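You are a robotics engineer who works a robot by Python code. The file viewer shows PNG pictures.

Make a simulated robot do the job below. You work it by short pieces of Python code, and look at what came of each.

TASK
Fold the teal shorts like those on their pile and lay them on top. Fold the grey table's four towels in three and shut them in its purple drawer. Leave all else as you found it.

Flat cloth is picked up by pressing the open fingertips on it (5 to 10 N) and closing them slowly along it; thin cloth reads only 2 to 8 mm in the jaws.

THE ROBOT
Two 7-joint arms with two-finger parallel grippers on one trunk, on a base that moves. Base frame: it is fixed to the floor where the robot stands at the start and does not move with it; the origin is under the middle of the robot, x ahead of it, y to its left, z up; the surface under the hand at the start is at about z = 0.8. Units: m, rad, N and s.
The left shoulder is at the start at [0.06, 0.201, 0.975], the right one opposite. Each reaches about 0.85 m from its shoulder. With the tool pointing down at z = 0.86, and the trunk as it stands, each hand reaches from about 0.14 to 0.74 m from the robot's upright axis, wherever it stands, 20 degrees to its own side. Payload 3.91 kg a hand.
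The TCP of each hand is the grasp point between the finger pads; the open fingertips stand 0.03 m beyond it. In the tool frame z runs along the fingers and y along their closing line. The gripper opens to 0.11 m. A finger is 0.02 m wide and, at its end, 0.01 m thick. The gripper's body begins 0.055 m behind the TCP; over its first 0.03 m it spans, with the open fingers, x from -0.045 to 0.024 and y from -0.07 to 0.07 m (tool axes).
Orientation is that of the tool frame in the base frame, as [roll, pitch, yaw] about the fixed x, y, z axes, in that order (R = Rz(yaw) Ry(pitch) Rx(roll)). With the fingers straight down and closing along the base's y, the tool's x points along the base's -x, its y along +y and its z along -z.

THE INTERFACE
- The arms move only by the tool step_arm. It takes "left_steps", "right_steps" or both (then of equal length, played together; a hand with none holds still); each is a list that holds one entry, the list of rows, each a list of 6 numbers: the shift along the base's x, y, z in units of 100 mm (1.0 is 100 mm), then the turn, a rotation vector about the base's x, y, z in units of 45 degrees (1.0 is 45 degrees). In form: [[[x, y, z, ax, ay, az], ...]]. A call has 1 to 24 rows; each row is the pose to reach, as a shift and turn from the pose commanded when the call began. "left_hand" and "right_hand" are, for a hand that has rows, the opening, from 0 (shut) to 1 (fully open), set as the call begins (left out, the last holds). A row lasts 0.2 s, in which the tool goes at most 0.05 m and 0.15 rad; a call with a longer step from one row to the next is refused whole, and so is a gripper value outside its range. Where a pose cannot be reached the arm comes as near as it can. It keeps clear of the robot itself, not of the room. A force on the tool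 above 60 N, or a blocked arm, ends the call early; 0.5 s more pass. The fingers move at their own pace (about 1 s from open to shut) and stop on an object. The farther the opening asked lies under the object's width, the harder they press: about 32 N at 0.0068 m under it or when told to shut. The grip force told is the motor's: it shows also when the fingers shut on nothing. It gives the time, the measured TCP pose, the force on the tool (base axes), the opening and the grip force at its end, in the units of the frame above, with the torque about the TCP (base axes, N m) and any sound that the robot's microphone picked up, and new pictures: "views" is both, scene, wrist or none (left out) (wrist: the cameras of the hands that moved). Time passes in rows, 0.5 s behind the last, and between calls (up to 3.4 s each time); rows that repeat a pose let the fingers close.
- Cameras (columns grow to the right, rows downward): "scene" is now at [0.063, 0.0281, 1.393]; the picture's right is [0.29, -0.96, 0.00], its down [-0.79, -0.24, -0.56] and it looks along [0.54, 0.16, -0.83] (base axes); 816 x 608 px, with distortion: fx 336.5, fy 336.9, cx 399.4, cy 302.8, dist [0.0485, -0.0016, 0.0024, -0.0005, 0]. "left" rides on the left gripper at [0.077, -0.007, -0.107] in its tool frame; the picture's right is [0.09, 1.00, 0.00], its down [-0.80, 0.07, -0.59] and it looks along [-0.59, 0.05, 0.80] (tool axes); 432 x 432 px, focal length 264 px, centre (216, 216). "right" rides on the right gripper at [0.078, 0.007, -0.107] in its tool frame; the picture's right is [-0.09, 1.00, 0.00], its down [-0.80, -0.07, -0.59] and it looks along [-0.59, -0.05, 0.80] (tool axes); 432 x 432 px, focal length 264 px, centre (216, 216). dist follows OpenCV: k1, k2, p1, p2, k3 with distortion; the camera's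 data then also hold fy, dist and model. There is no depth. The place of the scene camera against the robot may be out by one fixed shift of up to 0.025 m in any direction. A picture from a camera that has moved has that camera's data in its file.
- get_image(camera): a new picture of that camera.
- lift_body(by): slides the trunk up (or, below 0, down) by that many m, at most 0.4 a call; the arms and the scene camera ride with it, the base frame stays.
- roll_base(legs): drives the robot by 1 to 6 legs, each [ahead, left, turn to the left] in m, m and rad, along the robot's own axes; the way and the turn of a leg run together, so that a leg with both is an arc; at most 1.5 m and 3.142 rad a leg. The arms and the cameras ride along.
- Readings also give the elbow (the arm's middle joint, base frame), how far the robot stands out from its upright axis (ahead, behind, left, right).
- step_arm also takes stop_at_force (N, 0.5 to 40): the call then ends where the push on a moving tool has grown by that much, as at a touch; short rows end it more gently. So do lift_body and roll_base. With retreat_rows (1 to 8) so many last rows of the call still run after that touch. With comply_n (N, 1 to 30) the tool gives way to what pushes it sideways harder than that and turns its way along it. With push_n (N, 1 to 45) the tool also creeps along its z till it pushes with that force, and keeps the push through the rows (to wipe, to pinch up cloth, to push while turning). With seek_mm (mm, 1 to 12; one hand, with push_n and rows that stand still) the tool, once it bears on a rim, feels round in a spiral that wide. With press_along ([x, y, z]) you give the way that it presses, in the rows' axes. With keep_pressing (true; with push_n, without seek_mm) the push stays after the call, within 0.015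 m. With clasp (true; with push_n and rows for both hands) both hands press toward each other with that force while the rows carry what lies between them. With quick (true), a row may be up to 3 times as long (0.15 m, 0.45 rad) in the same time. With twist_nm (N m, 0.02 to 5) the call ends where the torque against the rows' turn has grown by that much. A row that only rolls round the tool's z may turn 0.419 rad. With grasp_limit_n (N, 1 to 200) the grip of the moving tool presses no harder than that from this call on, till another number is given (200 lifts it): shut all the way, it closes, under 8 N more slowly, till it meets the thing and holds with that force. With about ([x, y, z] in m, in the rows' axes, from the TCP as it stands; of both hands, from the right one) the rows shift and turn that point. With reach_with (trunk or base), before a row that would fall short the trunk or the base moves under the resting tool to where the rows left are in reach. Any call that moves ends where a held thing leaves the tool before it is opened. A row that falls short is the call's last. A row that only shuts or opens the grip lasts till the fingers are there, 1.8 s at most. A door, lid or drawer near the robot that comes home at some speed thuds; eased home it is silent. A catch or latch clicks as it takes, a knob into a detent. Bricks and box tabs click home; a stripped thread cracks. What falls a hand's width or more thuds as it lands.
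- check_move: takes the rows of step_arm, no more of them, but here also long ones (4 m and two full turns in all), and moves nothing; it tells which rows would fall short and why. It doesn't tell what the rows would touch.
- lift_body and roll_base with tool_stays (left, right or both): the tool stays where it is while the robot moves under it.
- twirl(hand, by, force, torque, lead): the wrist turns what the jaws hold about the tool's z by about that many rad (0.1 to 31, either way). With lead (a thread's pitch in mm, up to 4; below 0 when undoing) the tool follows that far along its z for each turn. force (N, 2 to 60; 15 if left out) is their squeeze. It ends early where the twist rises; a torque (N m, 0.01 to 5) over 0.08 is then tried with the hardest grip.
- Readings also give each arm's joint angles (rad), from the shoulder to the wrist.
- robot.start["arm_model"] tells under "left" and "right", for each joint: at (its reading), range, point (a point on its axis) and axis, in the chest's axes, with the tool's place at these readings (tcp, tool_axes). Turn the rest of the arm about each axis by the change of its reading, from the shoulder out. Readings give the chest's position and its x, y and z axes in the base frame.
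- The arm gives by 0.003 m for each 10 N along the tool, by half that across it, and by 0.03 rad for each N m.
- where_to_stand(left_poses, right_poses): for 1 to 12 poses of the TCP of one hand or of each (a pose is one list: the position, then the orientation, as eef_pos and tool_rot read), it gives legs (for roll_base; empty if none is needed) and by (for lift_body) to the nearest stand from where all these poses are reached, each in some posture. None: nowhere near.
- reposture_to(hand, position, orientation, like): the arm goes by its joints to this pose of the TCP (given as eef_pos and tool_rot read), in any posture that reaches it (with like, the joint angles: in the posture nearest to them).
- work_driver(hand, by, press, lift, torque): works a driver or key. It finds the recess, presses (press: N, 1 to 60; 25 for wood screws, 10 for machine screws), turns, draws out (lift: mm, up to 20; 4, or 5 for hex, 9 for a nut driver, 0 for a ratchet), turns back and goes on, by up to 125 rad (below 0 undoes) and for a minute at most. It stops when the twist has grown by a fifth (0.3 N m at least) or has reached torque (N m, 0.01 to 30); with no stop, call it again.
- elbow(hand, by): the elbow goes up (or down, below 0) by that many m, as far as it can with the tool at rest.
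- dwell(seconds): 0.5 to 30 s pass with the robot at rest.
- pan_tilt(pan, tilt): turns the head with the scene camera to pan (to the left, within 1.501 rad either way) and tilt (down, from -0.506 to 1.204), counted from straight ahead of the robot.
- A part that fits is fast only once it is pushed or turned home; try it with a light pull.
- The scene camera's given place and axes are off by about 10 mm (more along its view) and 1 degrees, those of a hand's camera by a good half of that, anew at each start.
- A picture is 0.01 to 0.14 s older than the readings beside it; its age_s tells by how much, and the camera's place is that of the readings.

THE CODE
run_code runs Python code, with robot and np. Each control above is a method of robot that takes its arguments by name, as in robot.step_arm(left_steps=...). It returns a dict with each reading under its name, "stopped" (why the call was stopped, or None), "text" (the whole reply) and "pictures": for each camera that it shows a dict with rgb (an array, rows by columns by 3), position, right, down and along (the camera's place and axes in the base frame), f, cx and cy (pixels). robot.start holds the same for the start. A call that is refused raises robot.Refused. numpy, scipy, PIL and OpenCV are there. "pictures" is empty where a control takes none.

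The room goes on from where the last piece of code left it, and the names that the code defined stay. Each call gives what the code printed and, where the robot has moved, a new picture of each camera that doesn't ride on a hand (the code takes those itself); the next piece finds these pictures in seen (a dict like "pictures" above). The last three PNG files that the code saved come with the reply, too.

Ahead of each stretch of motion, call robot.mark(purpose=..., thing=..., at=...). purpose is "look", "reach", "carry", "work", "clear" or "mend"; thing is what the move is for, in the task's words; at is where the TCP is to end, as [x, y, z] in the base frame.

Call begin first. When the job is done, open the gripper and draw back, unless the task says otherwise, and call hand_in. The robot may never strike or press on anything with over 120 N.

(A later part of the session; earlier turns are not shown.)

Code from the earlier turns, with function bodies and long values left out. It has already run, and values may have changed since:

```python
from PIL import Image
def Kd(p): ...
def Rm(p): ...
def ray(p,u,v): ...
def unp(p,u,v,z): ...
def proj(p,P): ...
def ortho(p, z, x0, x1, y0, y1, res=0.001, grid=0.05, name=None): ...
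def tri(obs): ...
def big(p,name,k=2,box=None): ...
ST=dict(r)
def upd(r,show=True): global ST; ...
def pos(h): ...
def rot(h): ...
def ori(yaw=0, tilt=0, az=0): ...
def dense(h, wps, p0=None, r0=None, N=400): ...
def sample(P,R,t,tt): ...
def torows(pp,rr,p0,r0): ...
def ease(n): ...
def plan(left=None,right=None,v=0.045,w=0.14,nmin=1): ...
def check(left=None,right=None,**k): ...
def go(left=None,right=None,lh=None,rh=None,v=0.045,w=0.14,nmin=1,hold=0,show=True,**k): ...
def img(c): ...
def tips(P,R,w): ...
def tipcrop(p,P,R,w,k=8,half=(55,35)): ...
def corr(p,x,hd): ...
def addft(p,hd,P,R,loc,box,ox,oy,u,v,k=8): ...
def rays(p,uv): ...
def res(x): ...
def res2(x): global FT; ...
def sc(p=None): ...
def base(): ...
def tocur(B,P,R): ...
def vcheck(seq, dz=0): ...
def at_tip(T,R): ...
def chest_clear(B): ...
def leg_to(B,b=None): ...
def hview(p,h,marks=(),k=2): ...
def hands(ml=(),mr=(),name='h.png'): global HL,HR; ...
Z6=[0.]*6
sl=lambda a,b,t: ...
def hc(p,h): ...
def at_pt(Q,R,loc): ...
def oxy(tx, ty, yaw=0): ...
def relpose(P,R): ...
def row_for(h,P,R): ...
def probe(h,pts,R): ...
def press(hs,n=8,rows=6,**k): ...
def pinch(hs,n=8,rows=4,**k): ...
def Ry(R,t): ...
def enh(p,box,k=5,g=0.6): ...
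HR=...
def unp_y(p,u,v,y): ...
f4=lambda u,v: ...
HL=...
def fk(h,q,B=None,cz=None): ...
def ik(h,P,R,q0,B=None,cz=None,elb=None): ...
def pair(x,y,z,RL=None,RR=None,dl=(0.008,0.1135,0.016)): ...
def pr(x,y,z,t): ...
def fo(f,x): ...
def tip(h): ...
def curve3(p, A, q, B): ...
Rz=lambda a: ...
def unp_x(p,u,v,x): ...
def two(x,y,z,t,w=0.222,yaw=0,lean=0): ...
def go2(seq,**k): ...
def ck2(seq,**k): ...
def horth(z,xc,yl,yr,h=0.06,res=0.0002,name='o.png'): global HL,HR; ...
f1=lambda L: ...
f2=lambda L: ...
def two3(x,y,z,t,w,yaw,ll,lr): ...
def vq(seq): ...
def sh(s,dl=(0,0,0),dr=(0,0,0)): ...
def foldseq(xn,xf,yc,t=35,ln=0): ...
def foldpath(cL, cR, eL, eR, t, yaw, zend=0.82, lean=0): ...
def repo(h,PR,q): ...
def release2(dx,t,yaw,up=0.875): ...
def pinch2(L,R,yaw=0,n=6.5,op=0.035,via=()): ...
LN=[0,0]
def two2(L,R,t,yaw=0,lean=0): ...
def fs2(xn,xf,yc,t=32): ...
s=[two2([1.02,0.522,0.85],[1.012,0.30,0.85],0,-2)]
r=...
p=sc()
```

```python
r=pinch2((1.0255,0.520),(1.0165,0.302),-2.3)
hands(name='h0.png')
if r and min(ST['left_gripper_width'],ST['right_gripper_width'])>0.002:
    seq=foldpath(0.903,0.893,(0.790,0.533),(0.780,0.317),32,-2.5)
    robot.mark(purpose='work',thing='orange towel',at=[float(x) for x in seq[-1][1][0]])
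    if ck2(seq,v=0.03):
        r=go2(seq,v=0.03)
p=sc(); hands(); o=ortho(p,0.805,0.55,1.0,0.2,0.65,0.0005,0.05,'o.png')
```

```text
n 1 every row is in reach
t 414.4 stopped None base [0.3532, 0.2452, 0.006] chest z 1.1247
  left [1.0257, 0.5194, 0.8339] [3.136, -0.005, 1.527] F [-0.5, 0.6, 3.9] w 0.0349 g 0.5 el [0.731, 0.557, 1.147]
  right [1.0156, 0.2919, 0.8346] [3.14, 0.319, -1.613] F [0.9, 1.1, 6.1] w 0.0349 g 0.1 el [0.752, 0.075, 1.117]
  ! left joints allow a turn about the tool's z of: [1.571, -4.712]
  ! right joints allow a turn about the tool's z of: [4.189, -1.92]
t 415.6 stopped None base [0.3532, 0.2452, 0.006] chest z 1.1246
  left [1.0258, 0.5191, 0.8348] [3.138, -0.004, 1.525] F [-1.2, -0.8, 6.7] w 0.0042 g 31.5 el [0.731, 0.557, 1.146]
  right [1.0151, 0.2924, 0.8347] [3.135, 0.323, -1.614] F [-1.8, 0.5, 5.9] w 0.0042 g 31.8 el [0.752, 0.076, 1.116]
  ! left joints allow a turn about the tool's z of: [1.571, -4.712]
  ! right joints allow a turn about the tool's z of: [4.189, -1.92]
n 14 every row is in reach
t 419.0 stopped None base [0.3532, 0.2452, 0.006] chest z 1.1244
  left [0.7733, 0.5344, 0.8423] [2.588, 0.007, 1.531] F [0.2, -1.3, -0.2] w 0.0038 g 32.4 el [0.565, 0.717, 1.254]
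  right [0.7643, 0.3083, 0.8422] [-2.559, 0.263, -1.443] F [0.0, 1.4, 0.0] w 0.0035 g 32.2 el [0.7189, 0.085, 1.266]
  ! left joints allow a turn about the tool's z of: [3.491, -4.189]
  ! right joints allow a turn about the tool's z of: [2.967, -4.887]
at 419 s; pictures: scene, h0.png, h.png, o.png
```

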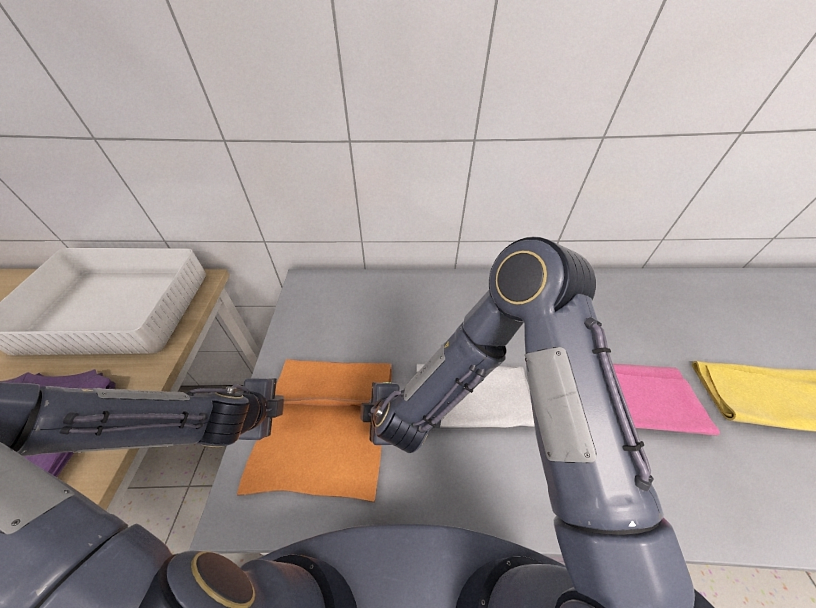

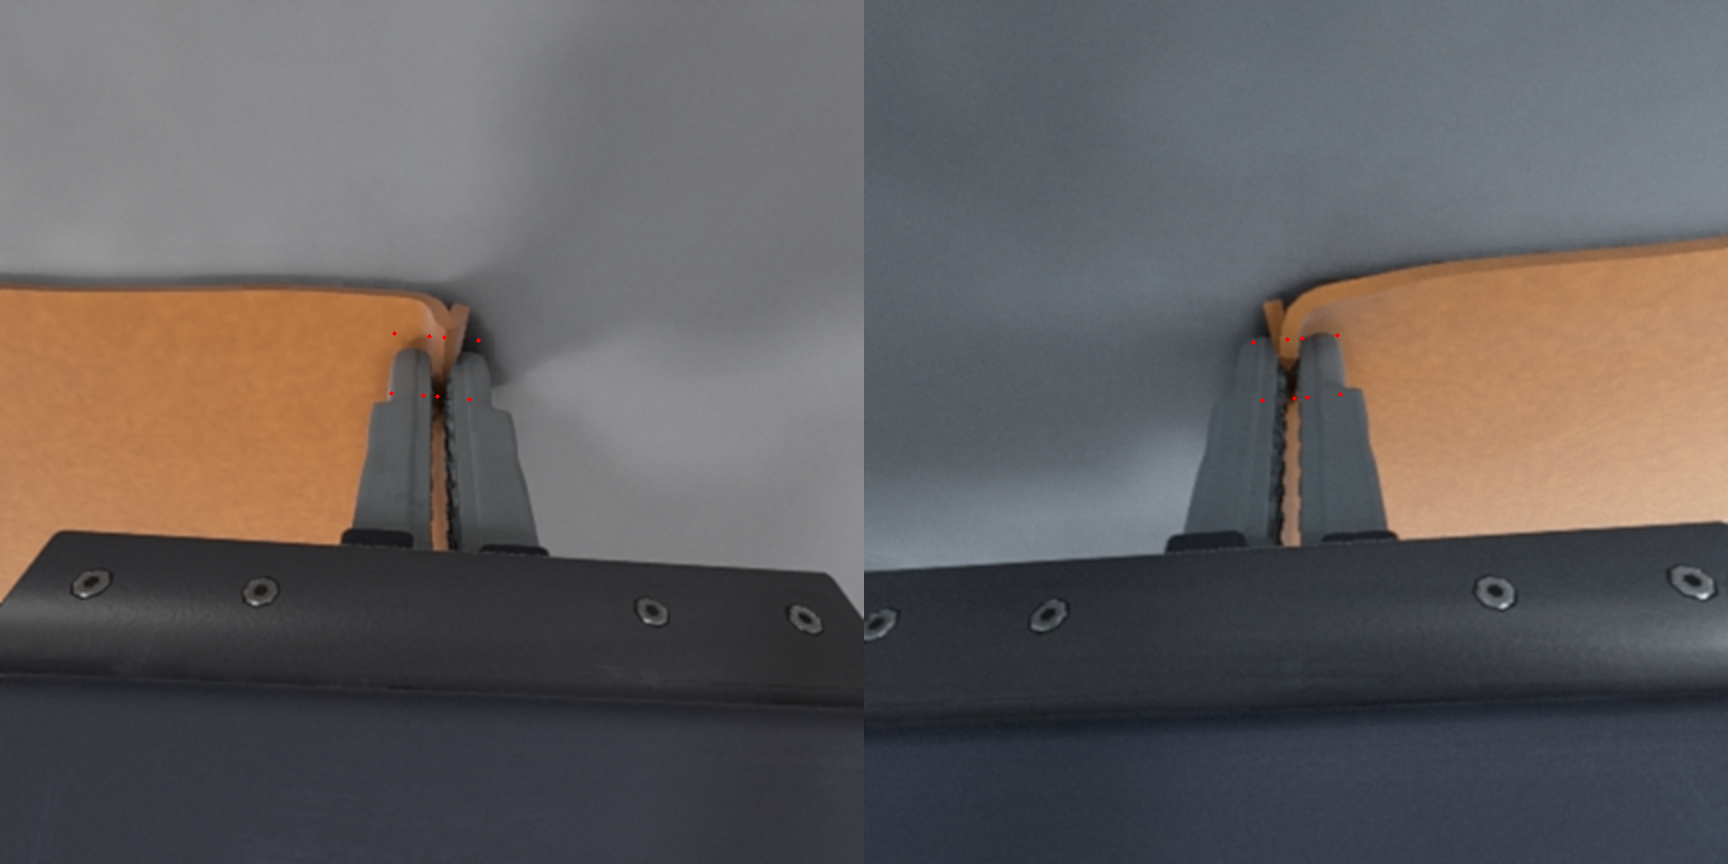

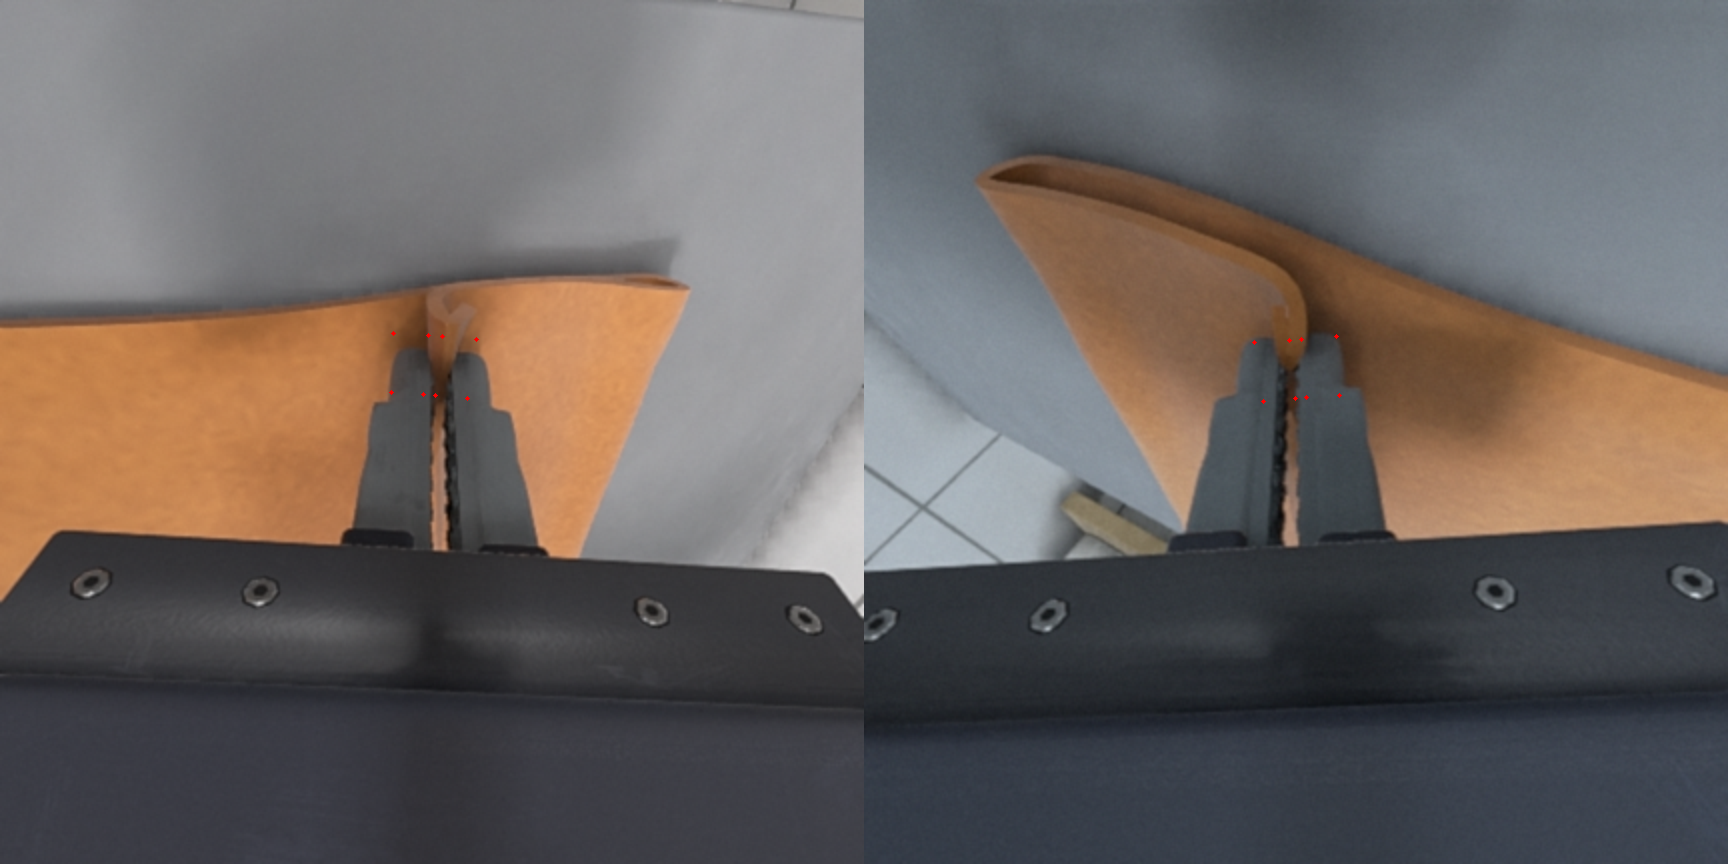

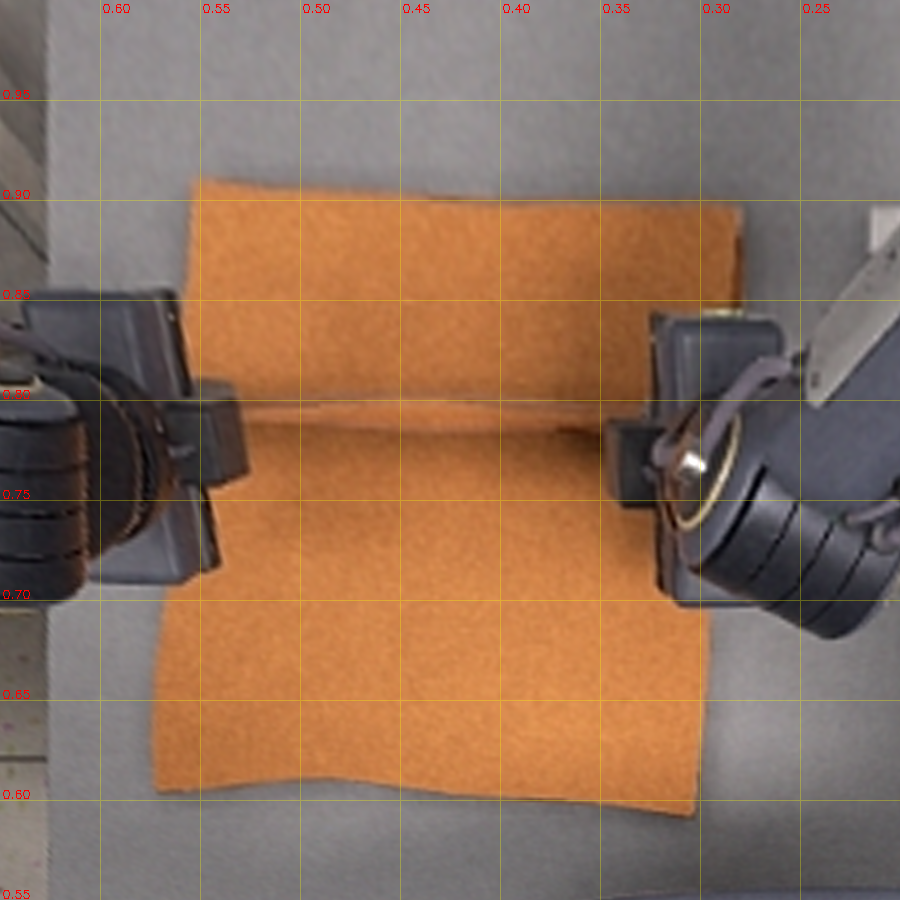

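```python
robot.mark(purpose='clear',thing='orange towel',at=[0.69,0.31,0.885])
r=release2(-0.08,32,-2.5,up=0.858)
p=sc(); hands(); o=ortho(p,0.805,0.55,1.0,0.2,0.65,0.0005,0.05,'o.png')
Image.fromarray(np.hstack([ortho(hc(HL,'left'),0.804,0.57,0.93,0.45,0.61,0.0004,0.02),ortho(hc(HR,'right'),0.804,0.57,0.93,0.25,0.41,0.0004,0.02)])).save('s2.png')
```

```text
n 6 every row is in reach
t 421.8 stopped None base [0.3532, 0.2452, 0.006] chest z 1.1242
  left [0.7016, 0.5337, 0.8868] [2.889, -0.002, 1.524] F [0.2, 0.0, -0.1] w 0.0198 g 0.1 el [0.553, 0.634, 1.366]
  right [0.6918, 0.3085, 0.8863] [-2.882, 0.3, -1.534] F [-0.4, -0.1, -0.3] w 0.0195 g 0.0 el [0.677, 0.078, 1.336]
  ! left joints allow a turn about the tool's z of: [3.84, -3.491]
  ! right joints allow a turn about the tool's z of: [2.793, -4.887]
at 422 s; pictures: scene, h.png, o.png, s2.png
```

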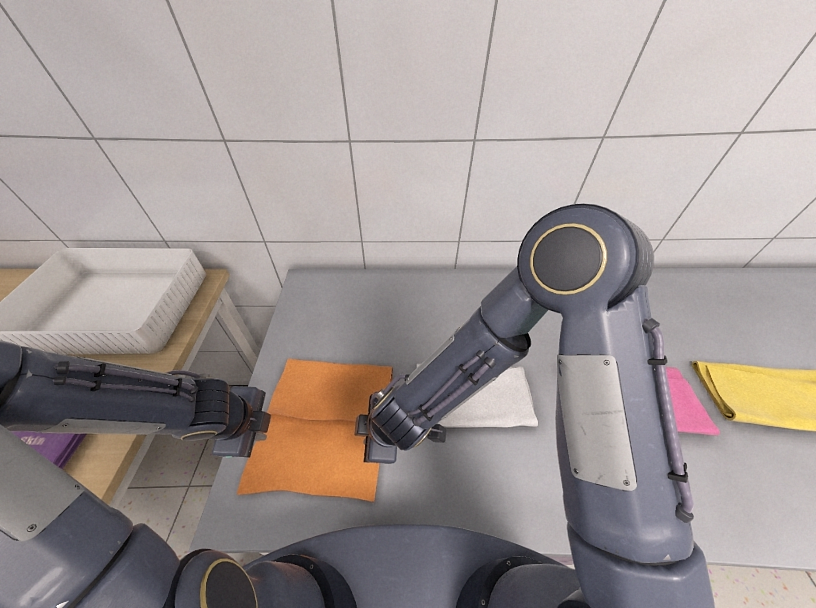

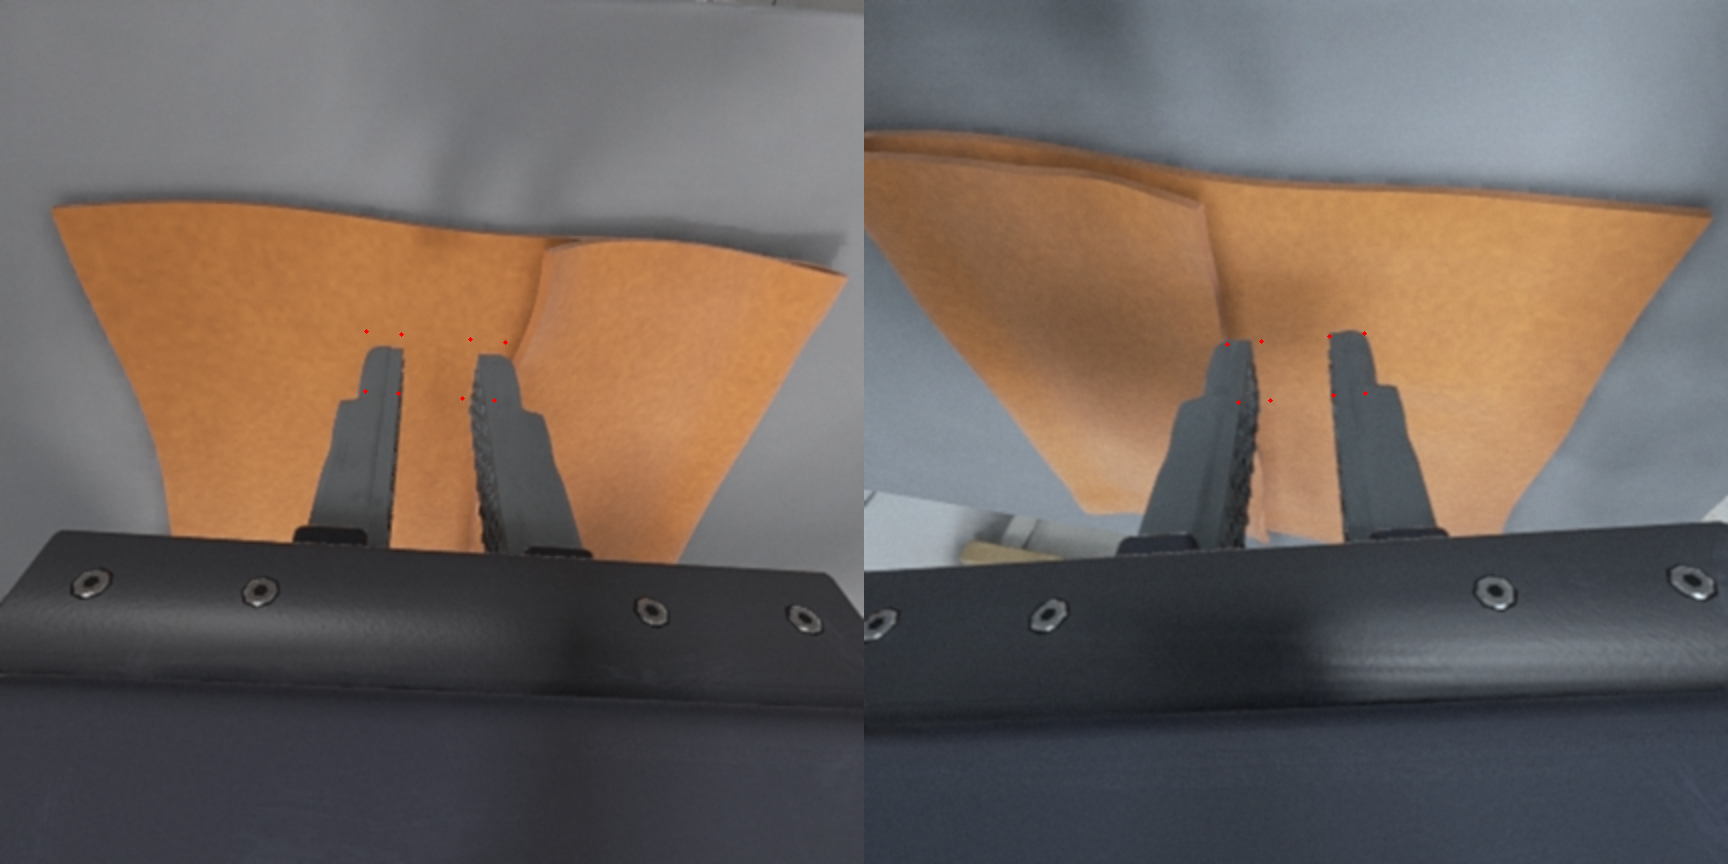

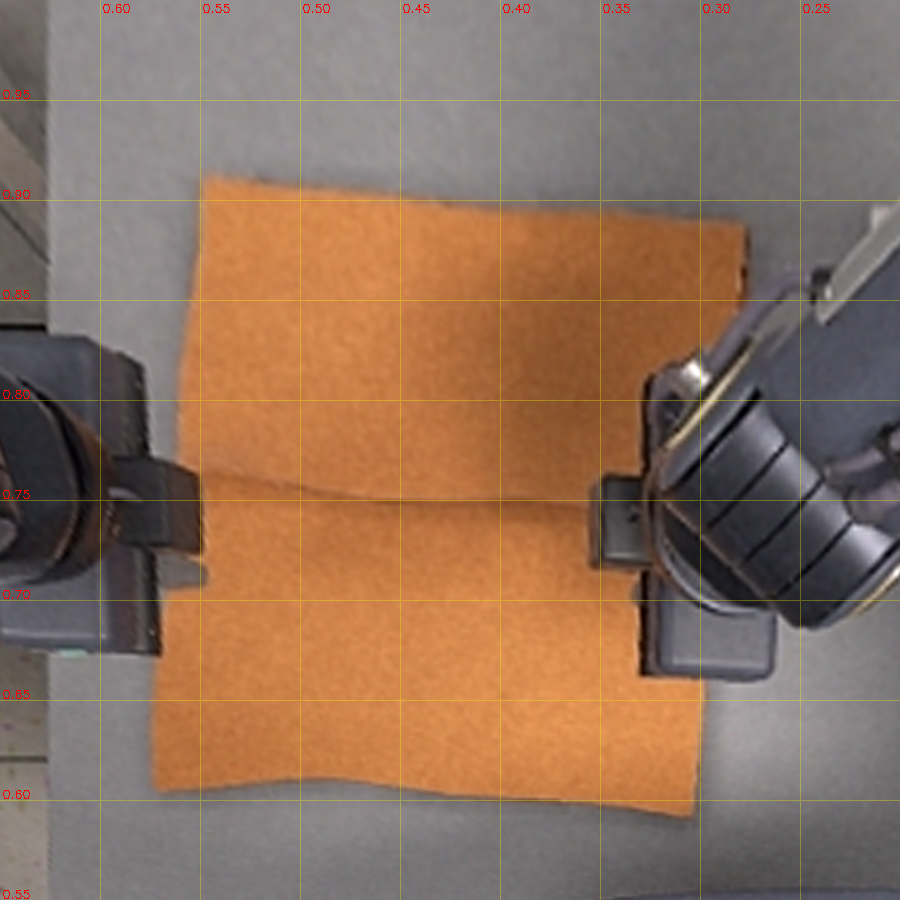

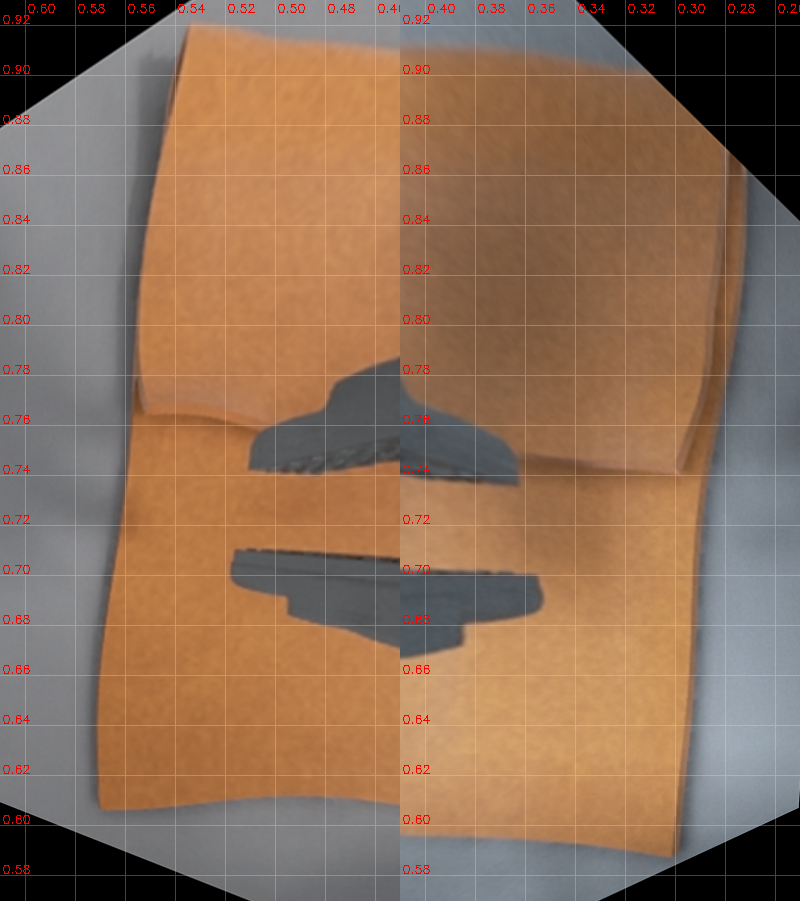

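```python
robot.mark(purpose='reach',thing='orange towel',at=[0.6045,0.32,0.835])
r=pinch2((0.6205,0.548),(0.6045,0.329),-3.5,via=[two2([0.635,0.546,0.84],[0.62,0.327,0.84],2,-3.5)])
hands(name='h0.png')
if r and min(ST['left_gripper_width'],ST['right_gripper_width'])>0.002:
    seq=foldpath(0.740,0.720,(0.856,0.527),(0.833,0.311),-33,-5,zend=0.827)
    robot.mark(purpose='work',thing='orange towel',at=[float(x) for x in seq[-1][1][0]])
    if ck2(seq,v=0.03):
        r=go2(seq,v=0.03)
p=sc(); hands(); o=ortho(p,0.81,0.65,1.0,0.2,0.65,0.0005,0.05,'o.png')
```

```text
n 3 every row is in reach
t 424.2 stopped None base [0.3532, 0.2452, 0.006] chest z 1.1244
  left [0.6201, 0.5475, 0.8339] [3.138, -0.005, 1.51] F [0.1, 1.6, 3.7] w 0.0349 g 0.1 el [0.583, 0.65, 1.332]
  right [0.604, 0.3196, 0.8347] [-3.136, 0.316, -1.63] F [-0.5, 0.4, 5.5] w 0.0346 g 0.1 el [0.714, 0.098, 1.2729]
  ! left joints allow a turn about the tool's z of: [3.665, -3.491]
  ! right joints allow a turn about the tool's z of: [0.349, -3.84]
t 429.5 stopped None base [0.3533, 0.2452, 0.006] chest z 1.1242
  left [0.6204, 0.5481, 0.8341] [3.142, 0.002, 1.508] F [0.3, 1.5, 7.1] w 0.0032 g 9.8 el [0.583, 0.649, 1.333]
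  right [0.6035, 0.32, 0.8383] [-3.135, 0.318, -1.628] F [-0.3, 2.4, 6.5] w 0.0035 g 32.0 el [0.712, 0.097, 1.276]
  ! left joints allow a turn about the tool's z of: [3.665, -3.491]
  ! right joints allow a turn about the tool's z of: [0.349, -3.84]
n 14 every row is in reach
t 432.2 stopped stopped in row 11 (left hand): the held thing left the tool; the commanded pose is now the measured one base [0.3532, 0.2452, 0.006] chest z 1.1242
  left [0.8251, 0.5297, 0.8955] [-2.663, -0.009, 1.485] F [0.3, 0.3, 0.7] w 0.0003 g 0.1 el [0.679, 0.5999, 1.264]
  right [0.8027, 0.3035, 0.892] [2.639, 0.277, -1.81] F [-0.5, 0.5, -0.1] w 0.0022 g 31.9 el [0.743, -0.019, 1.186]
  ! left joints allow a turn about the tool's z of: [1.745, -5.411]
  ! right joints allow a turn about the tool's z of: [4.538, -2.618]
  ! stopped in row 11 (left hand): the held thing left the tool; the commanded pose is now the measured one
at 434 s; pictures: scene, h0.png, h.png, o.png
```

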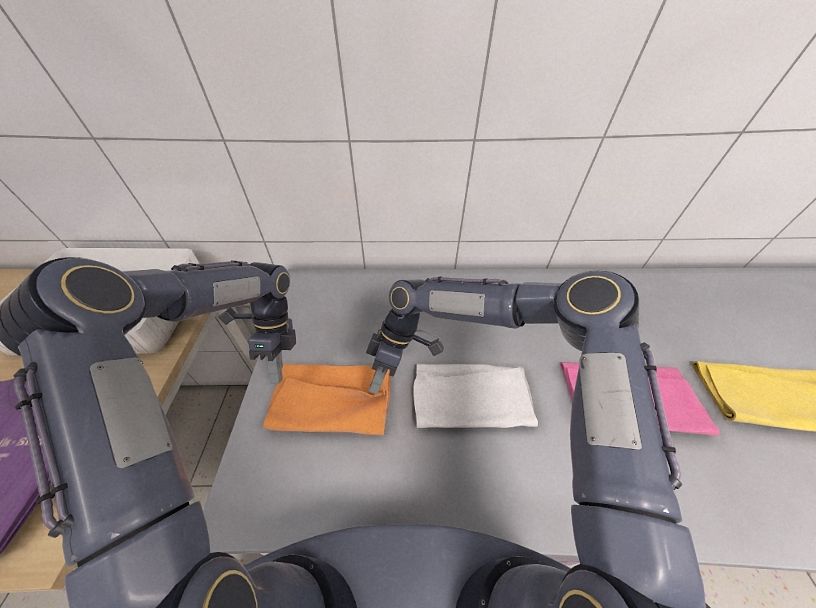

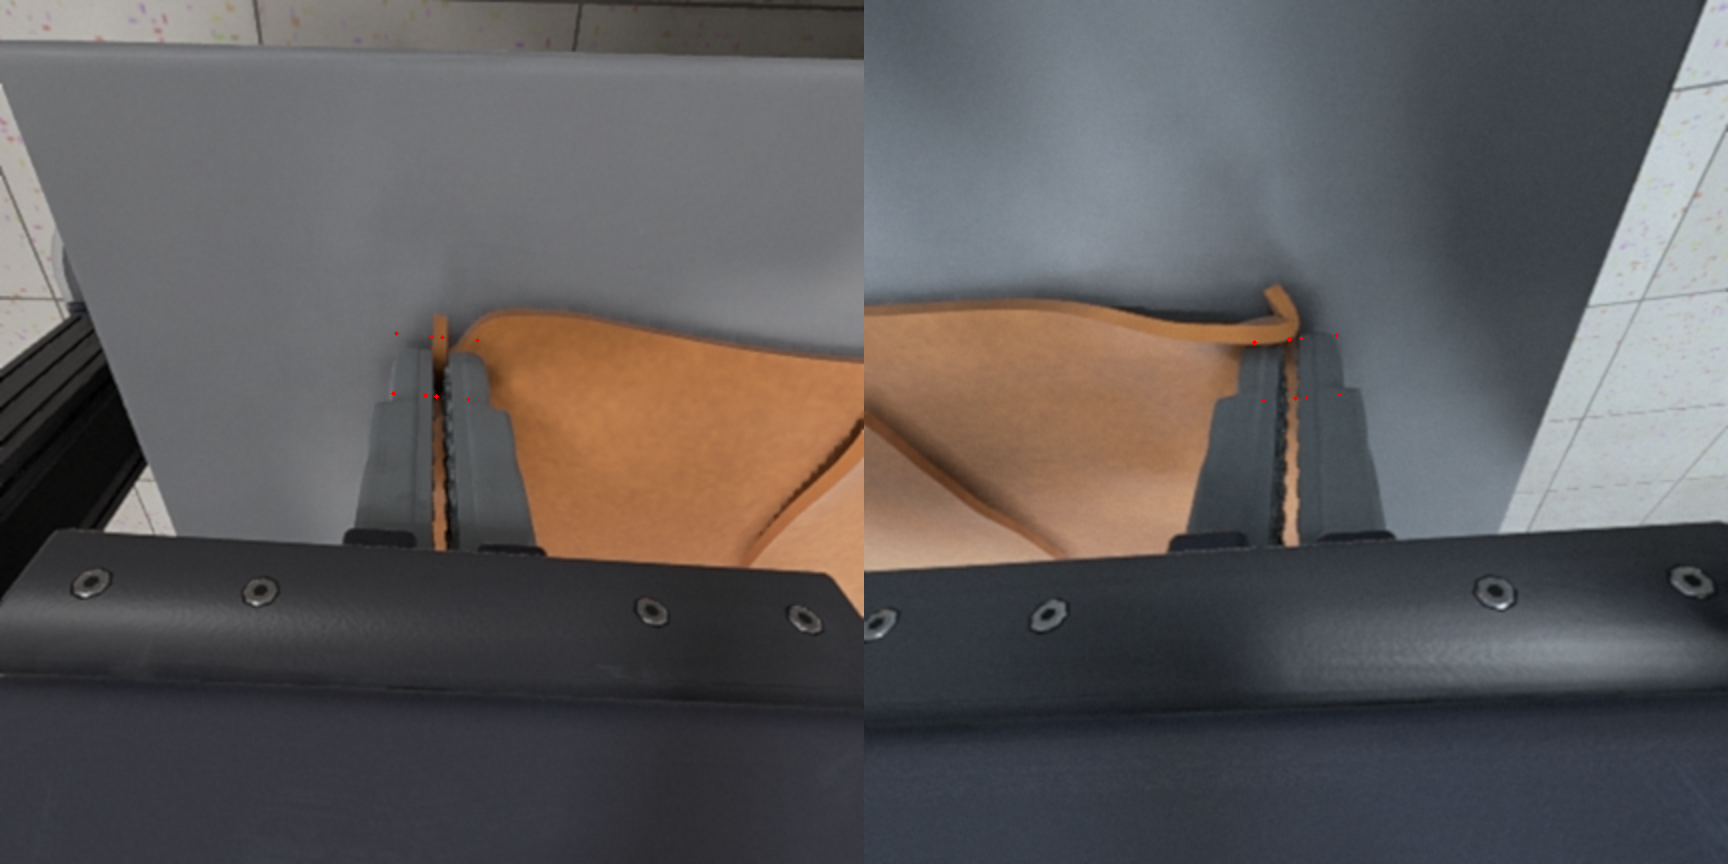

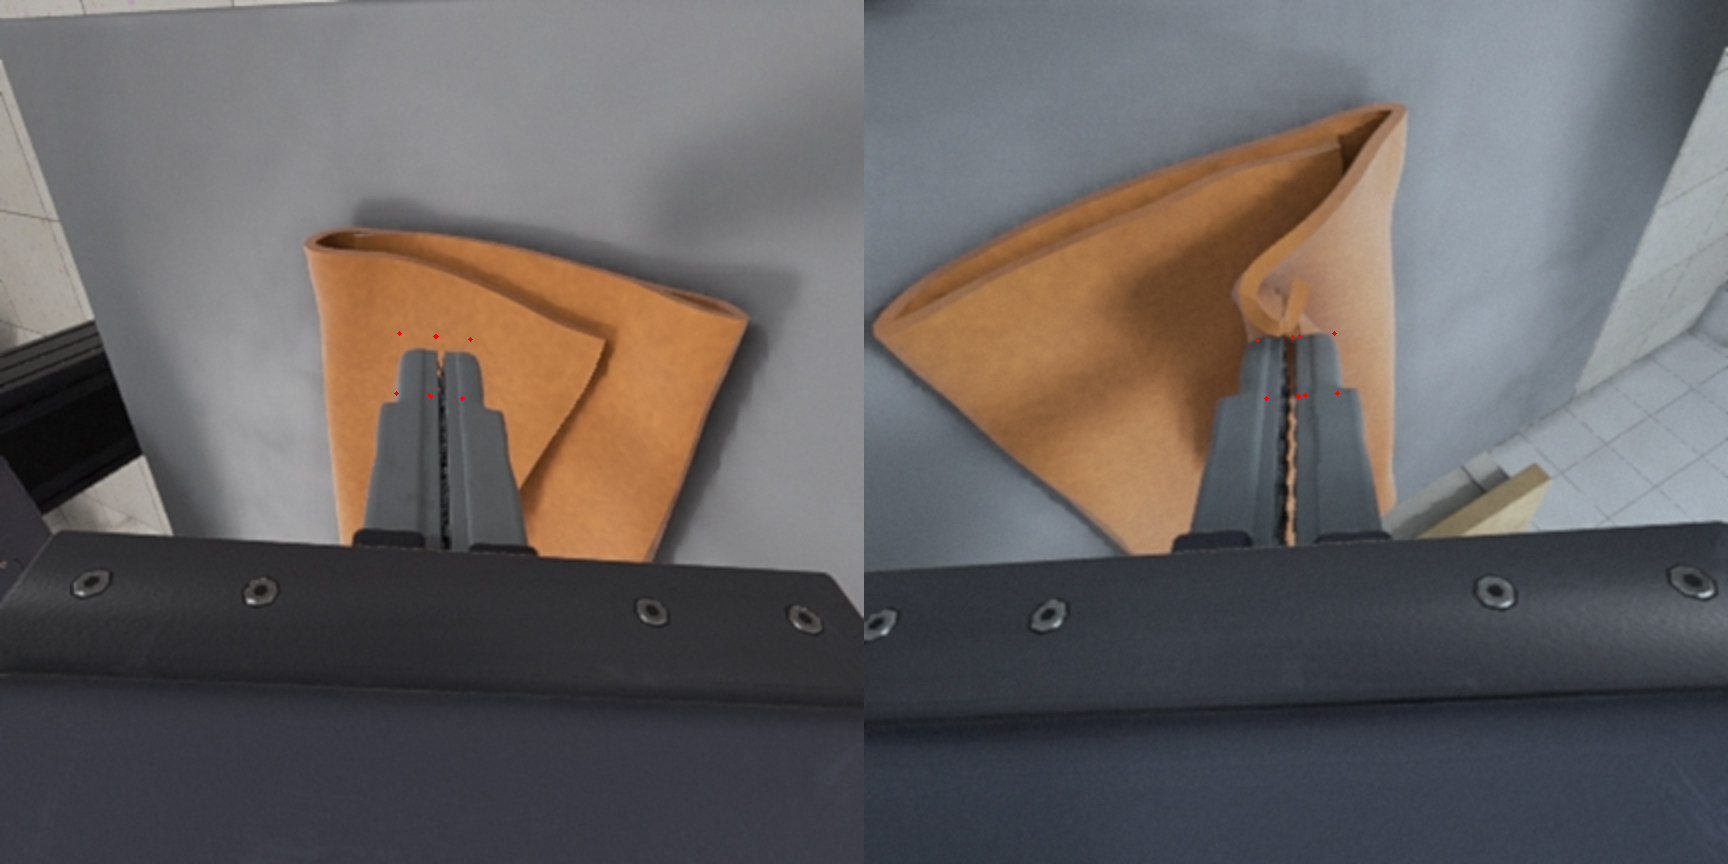

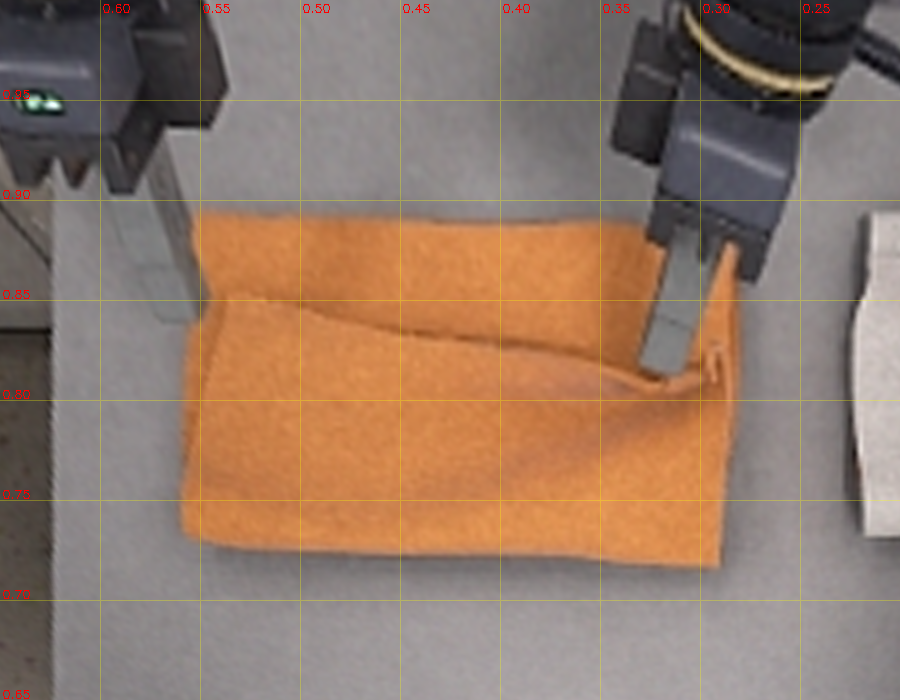

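```python
s=[two2([0.815,0.53,0.872],[0.828,0.310,0.845],-31,-5),two2([0.82,0.53,0.872],[0.845,0.309,0.829],-33,-5)]
robot.mark(purpose='work',thing='orange towel',at=[float(x) for x in s[-1][1][0]])
r=go(None,[x[1] for x in s],v=0.02)
p=sc(); hands(); o=ortho(p,0.81,0.65,1.0,0.2,0.65,0.0005,0.05,'o.png')
```

```text
t 435.7 stopped None base [0.3532, 0.2452, 0.006] chest z 1.1242
  left [0.8256, 0.5296, 0.8952] [-2.665, -0.009, 1.485] F [0.3, 0.7, 0.8] w 0.0003 g 0.0 el [0.678, 0.6, 1.265]
  right [0.8614, 0.299, 0.8529] [2.546, 0.262, -1.834] F [-0.6, 0.2, 0.0] w 0.0022 g 32.1 el [0.753, 0.019, 1.13]
  ! right joints allow a turn about the tool's z of: [4.189, -2.269]
at 436 s; pictures: scene, h.png, o.png
```

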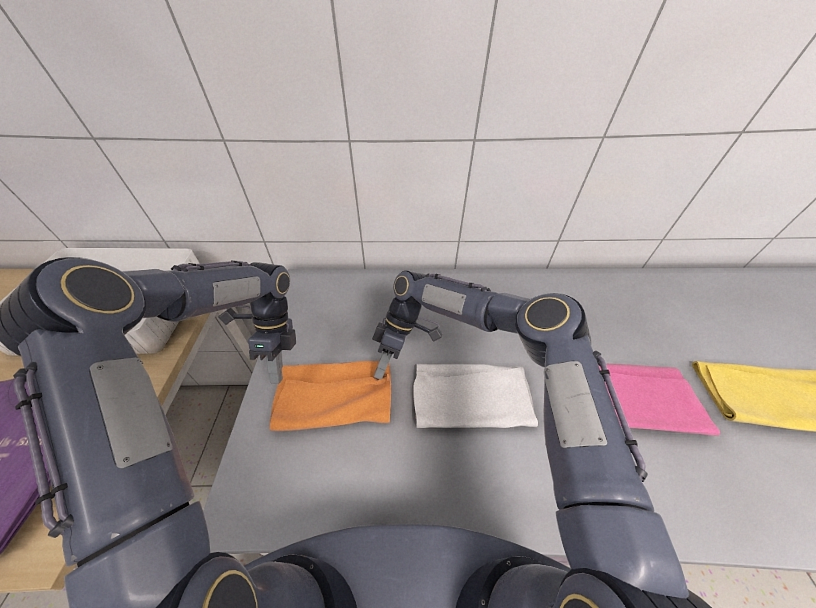

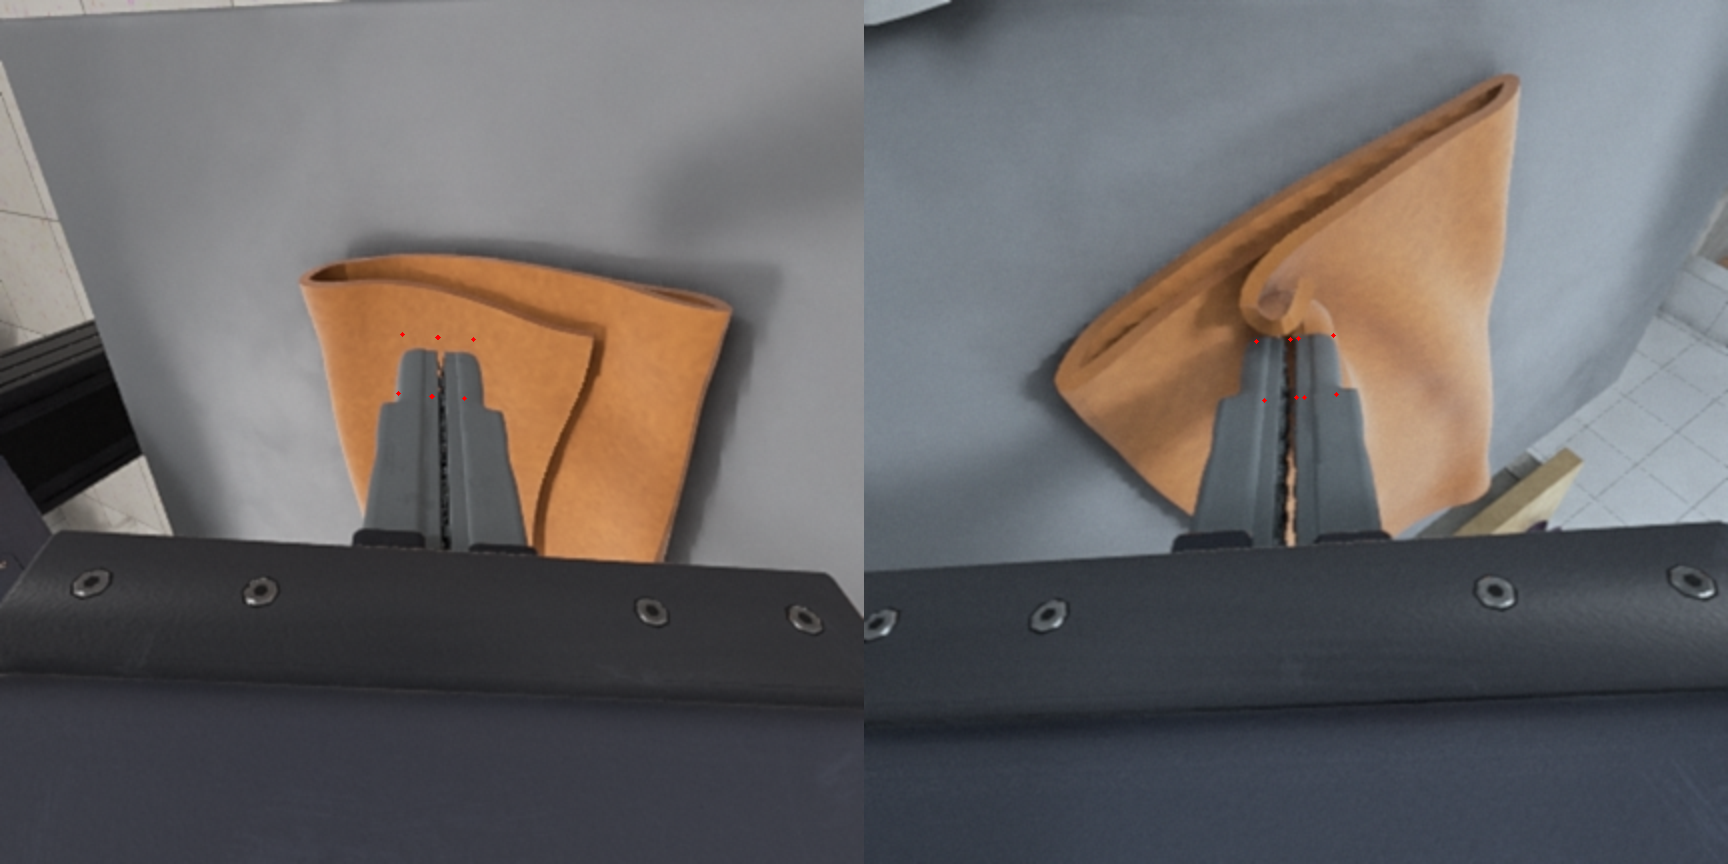

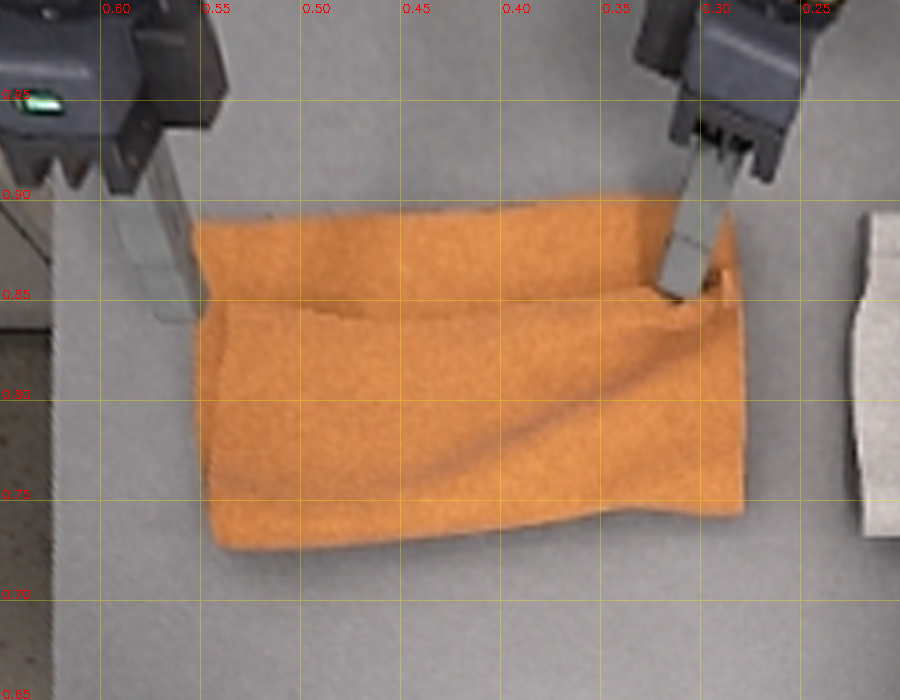

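```python
R_=tip('right'); L_=tip('left')
seq=[two2(L_+[0.01,0,0.003],R_+[0.028,0.001,0.002],-30,-5),two2(L_+[0.03,0,0.008],R_+[0.052,0,0.016],-25,-5),two2([0.87,0.525,0.885],[0.91,0.309,0.88],-12,-3)]
robot.mark(purpose='clear',thing='orange towel',at=[float(x) for x in seq[-1][1][0]])
if ck2(seq,v=0.025):
    upd(robot.step_arm(left_steps=[[Z6]],right_steps=[[Z6]],left_hand=0.3,right_hand=0.2),False)
    r=go2(seq,v=0.025)
p=sc(); hands(); o=ortho(p,0.812,0.65,1.0,0.2,0.65,0.0005,0.05,'o.png')
```

```text
n 7 every row is in reach
t 438.7 stopped None base [0.3533, 0.2452, 0.006] chest z 1.1245
  left [0.8762, 0.5247, 0.9142] [-2.93, 0.0, 1.52] F [0.4, 0.5, 0.5] w 0.0333 g 0.0 el [0.666, 0.602, 1.285]
  right [0.9148, 0.2992, 0.9072] [2.918, 0.305, -1.686] F [-0.2, 0.2, -0.2] w 0.0221 g 0.1 el [0.747, 0.014, 1.189]
  ! left joints allow a turn about the tool's z of: [1.745, -5.411]
  ! right joints allow a turn about the tool's z of: [4.363, -2.269]
at 439 s; pictures: scene, h.png, o.png
```

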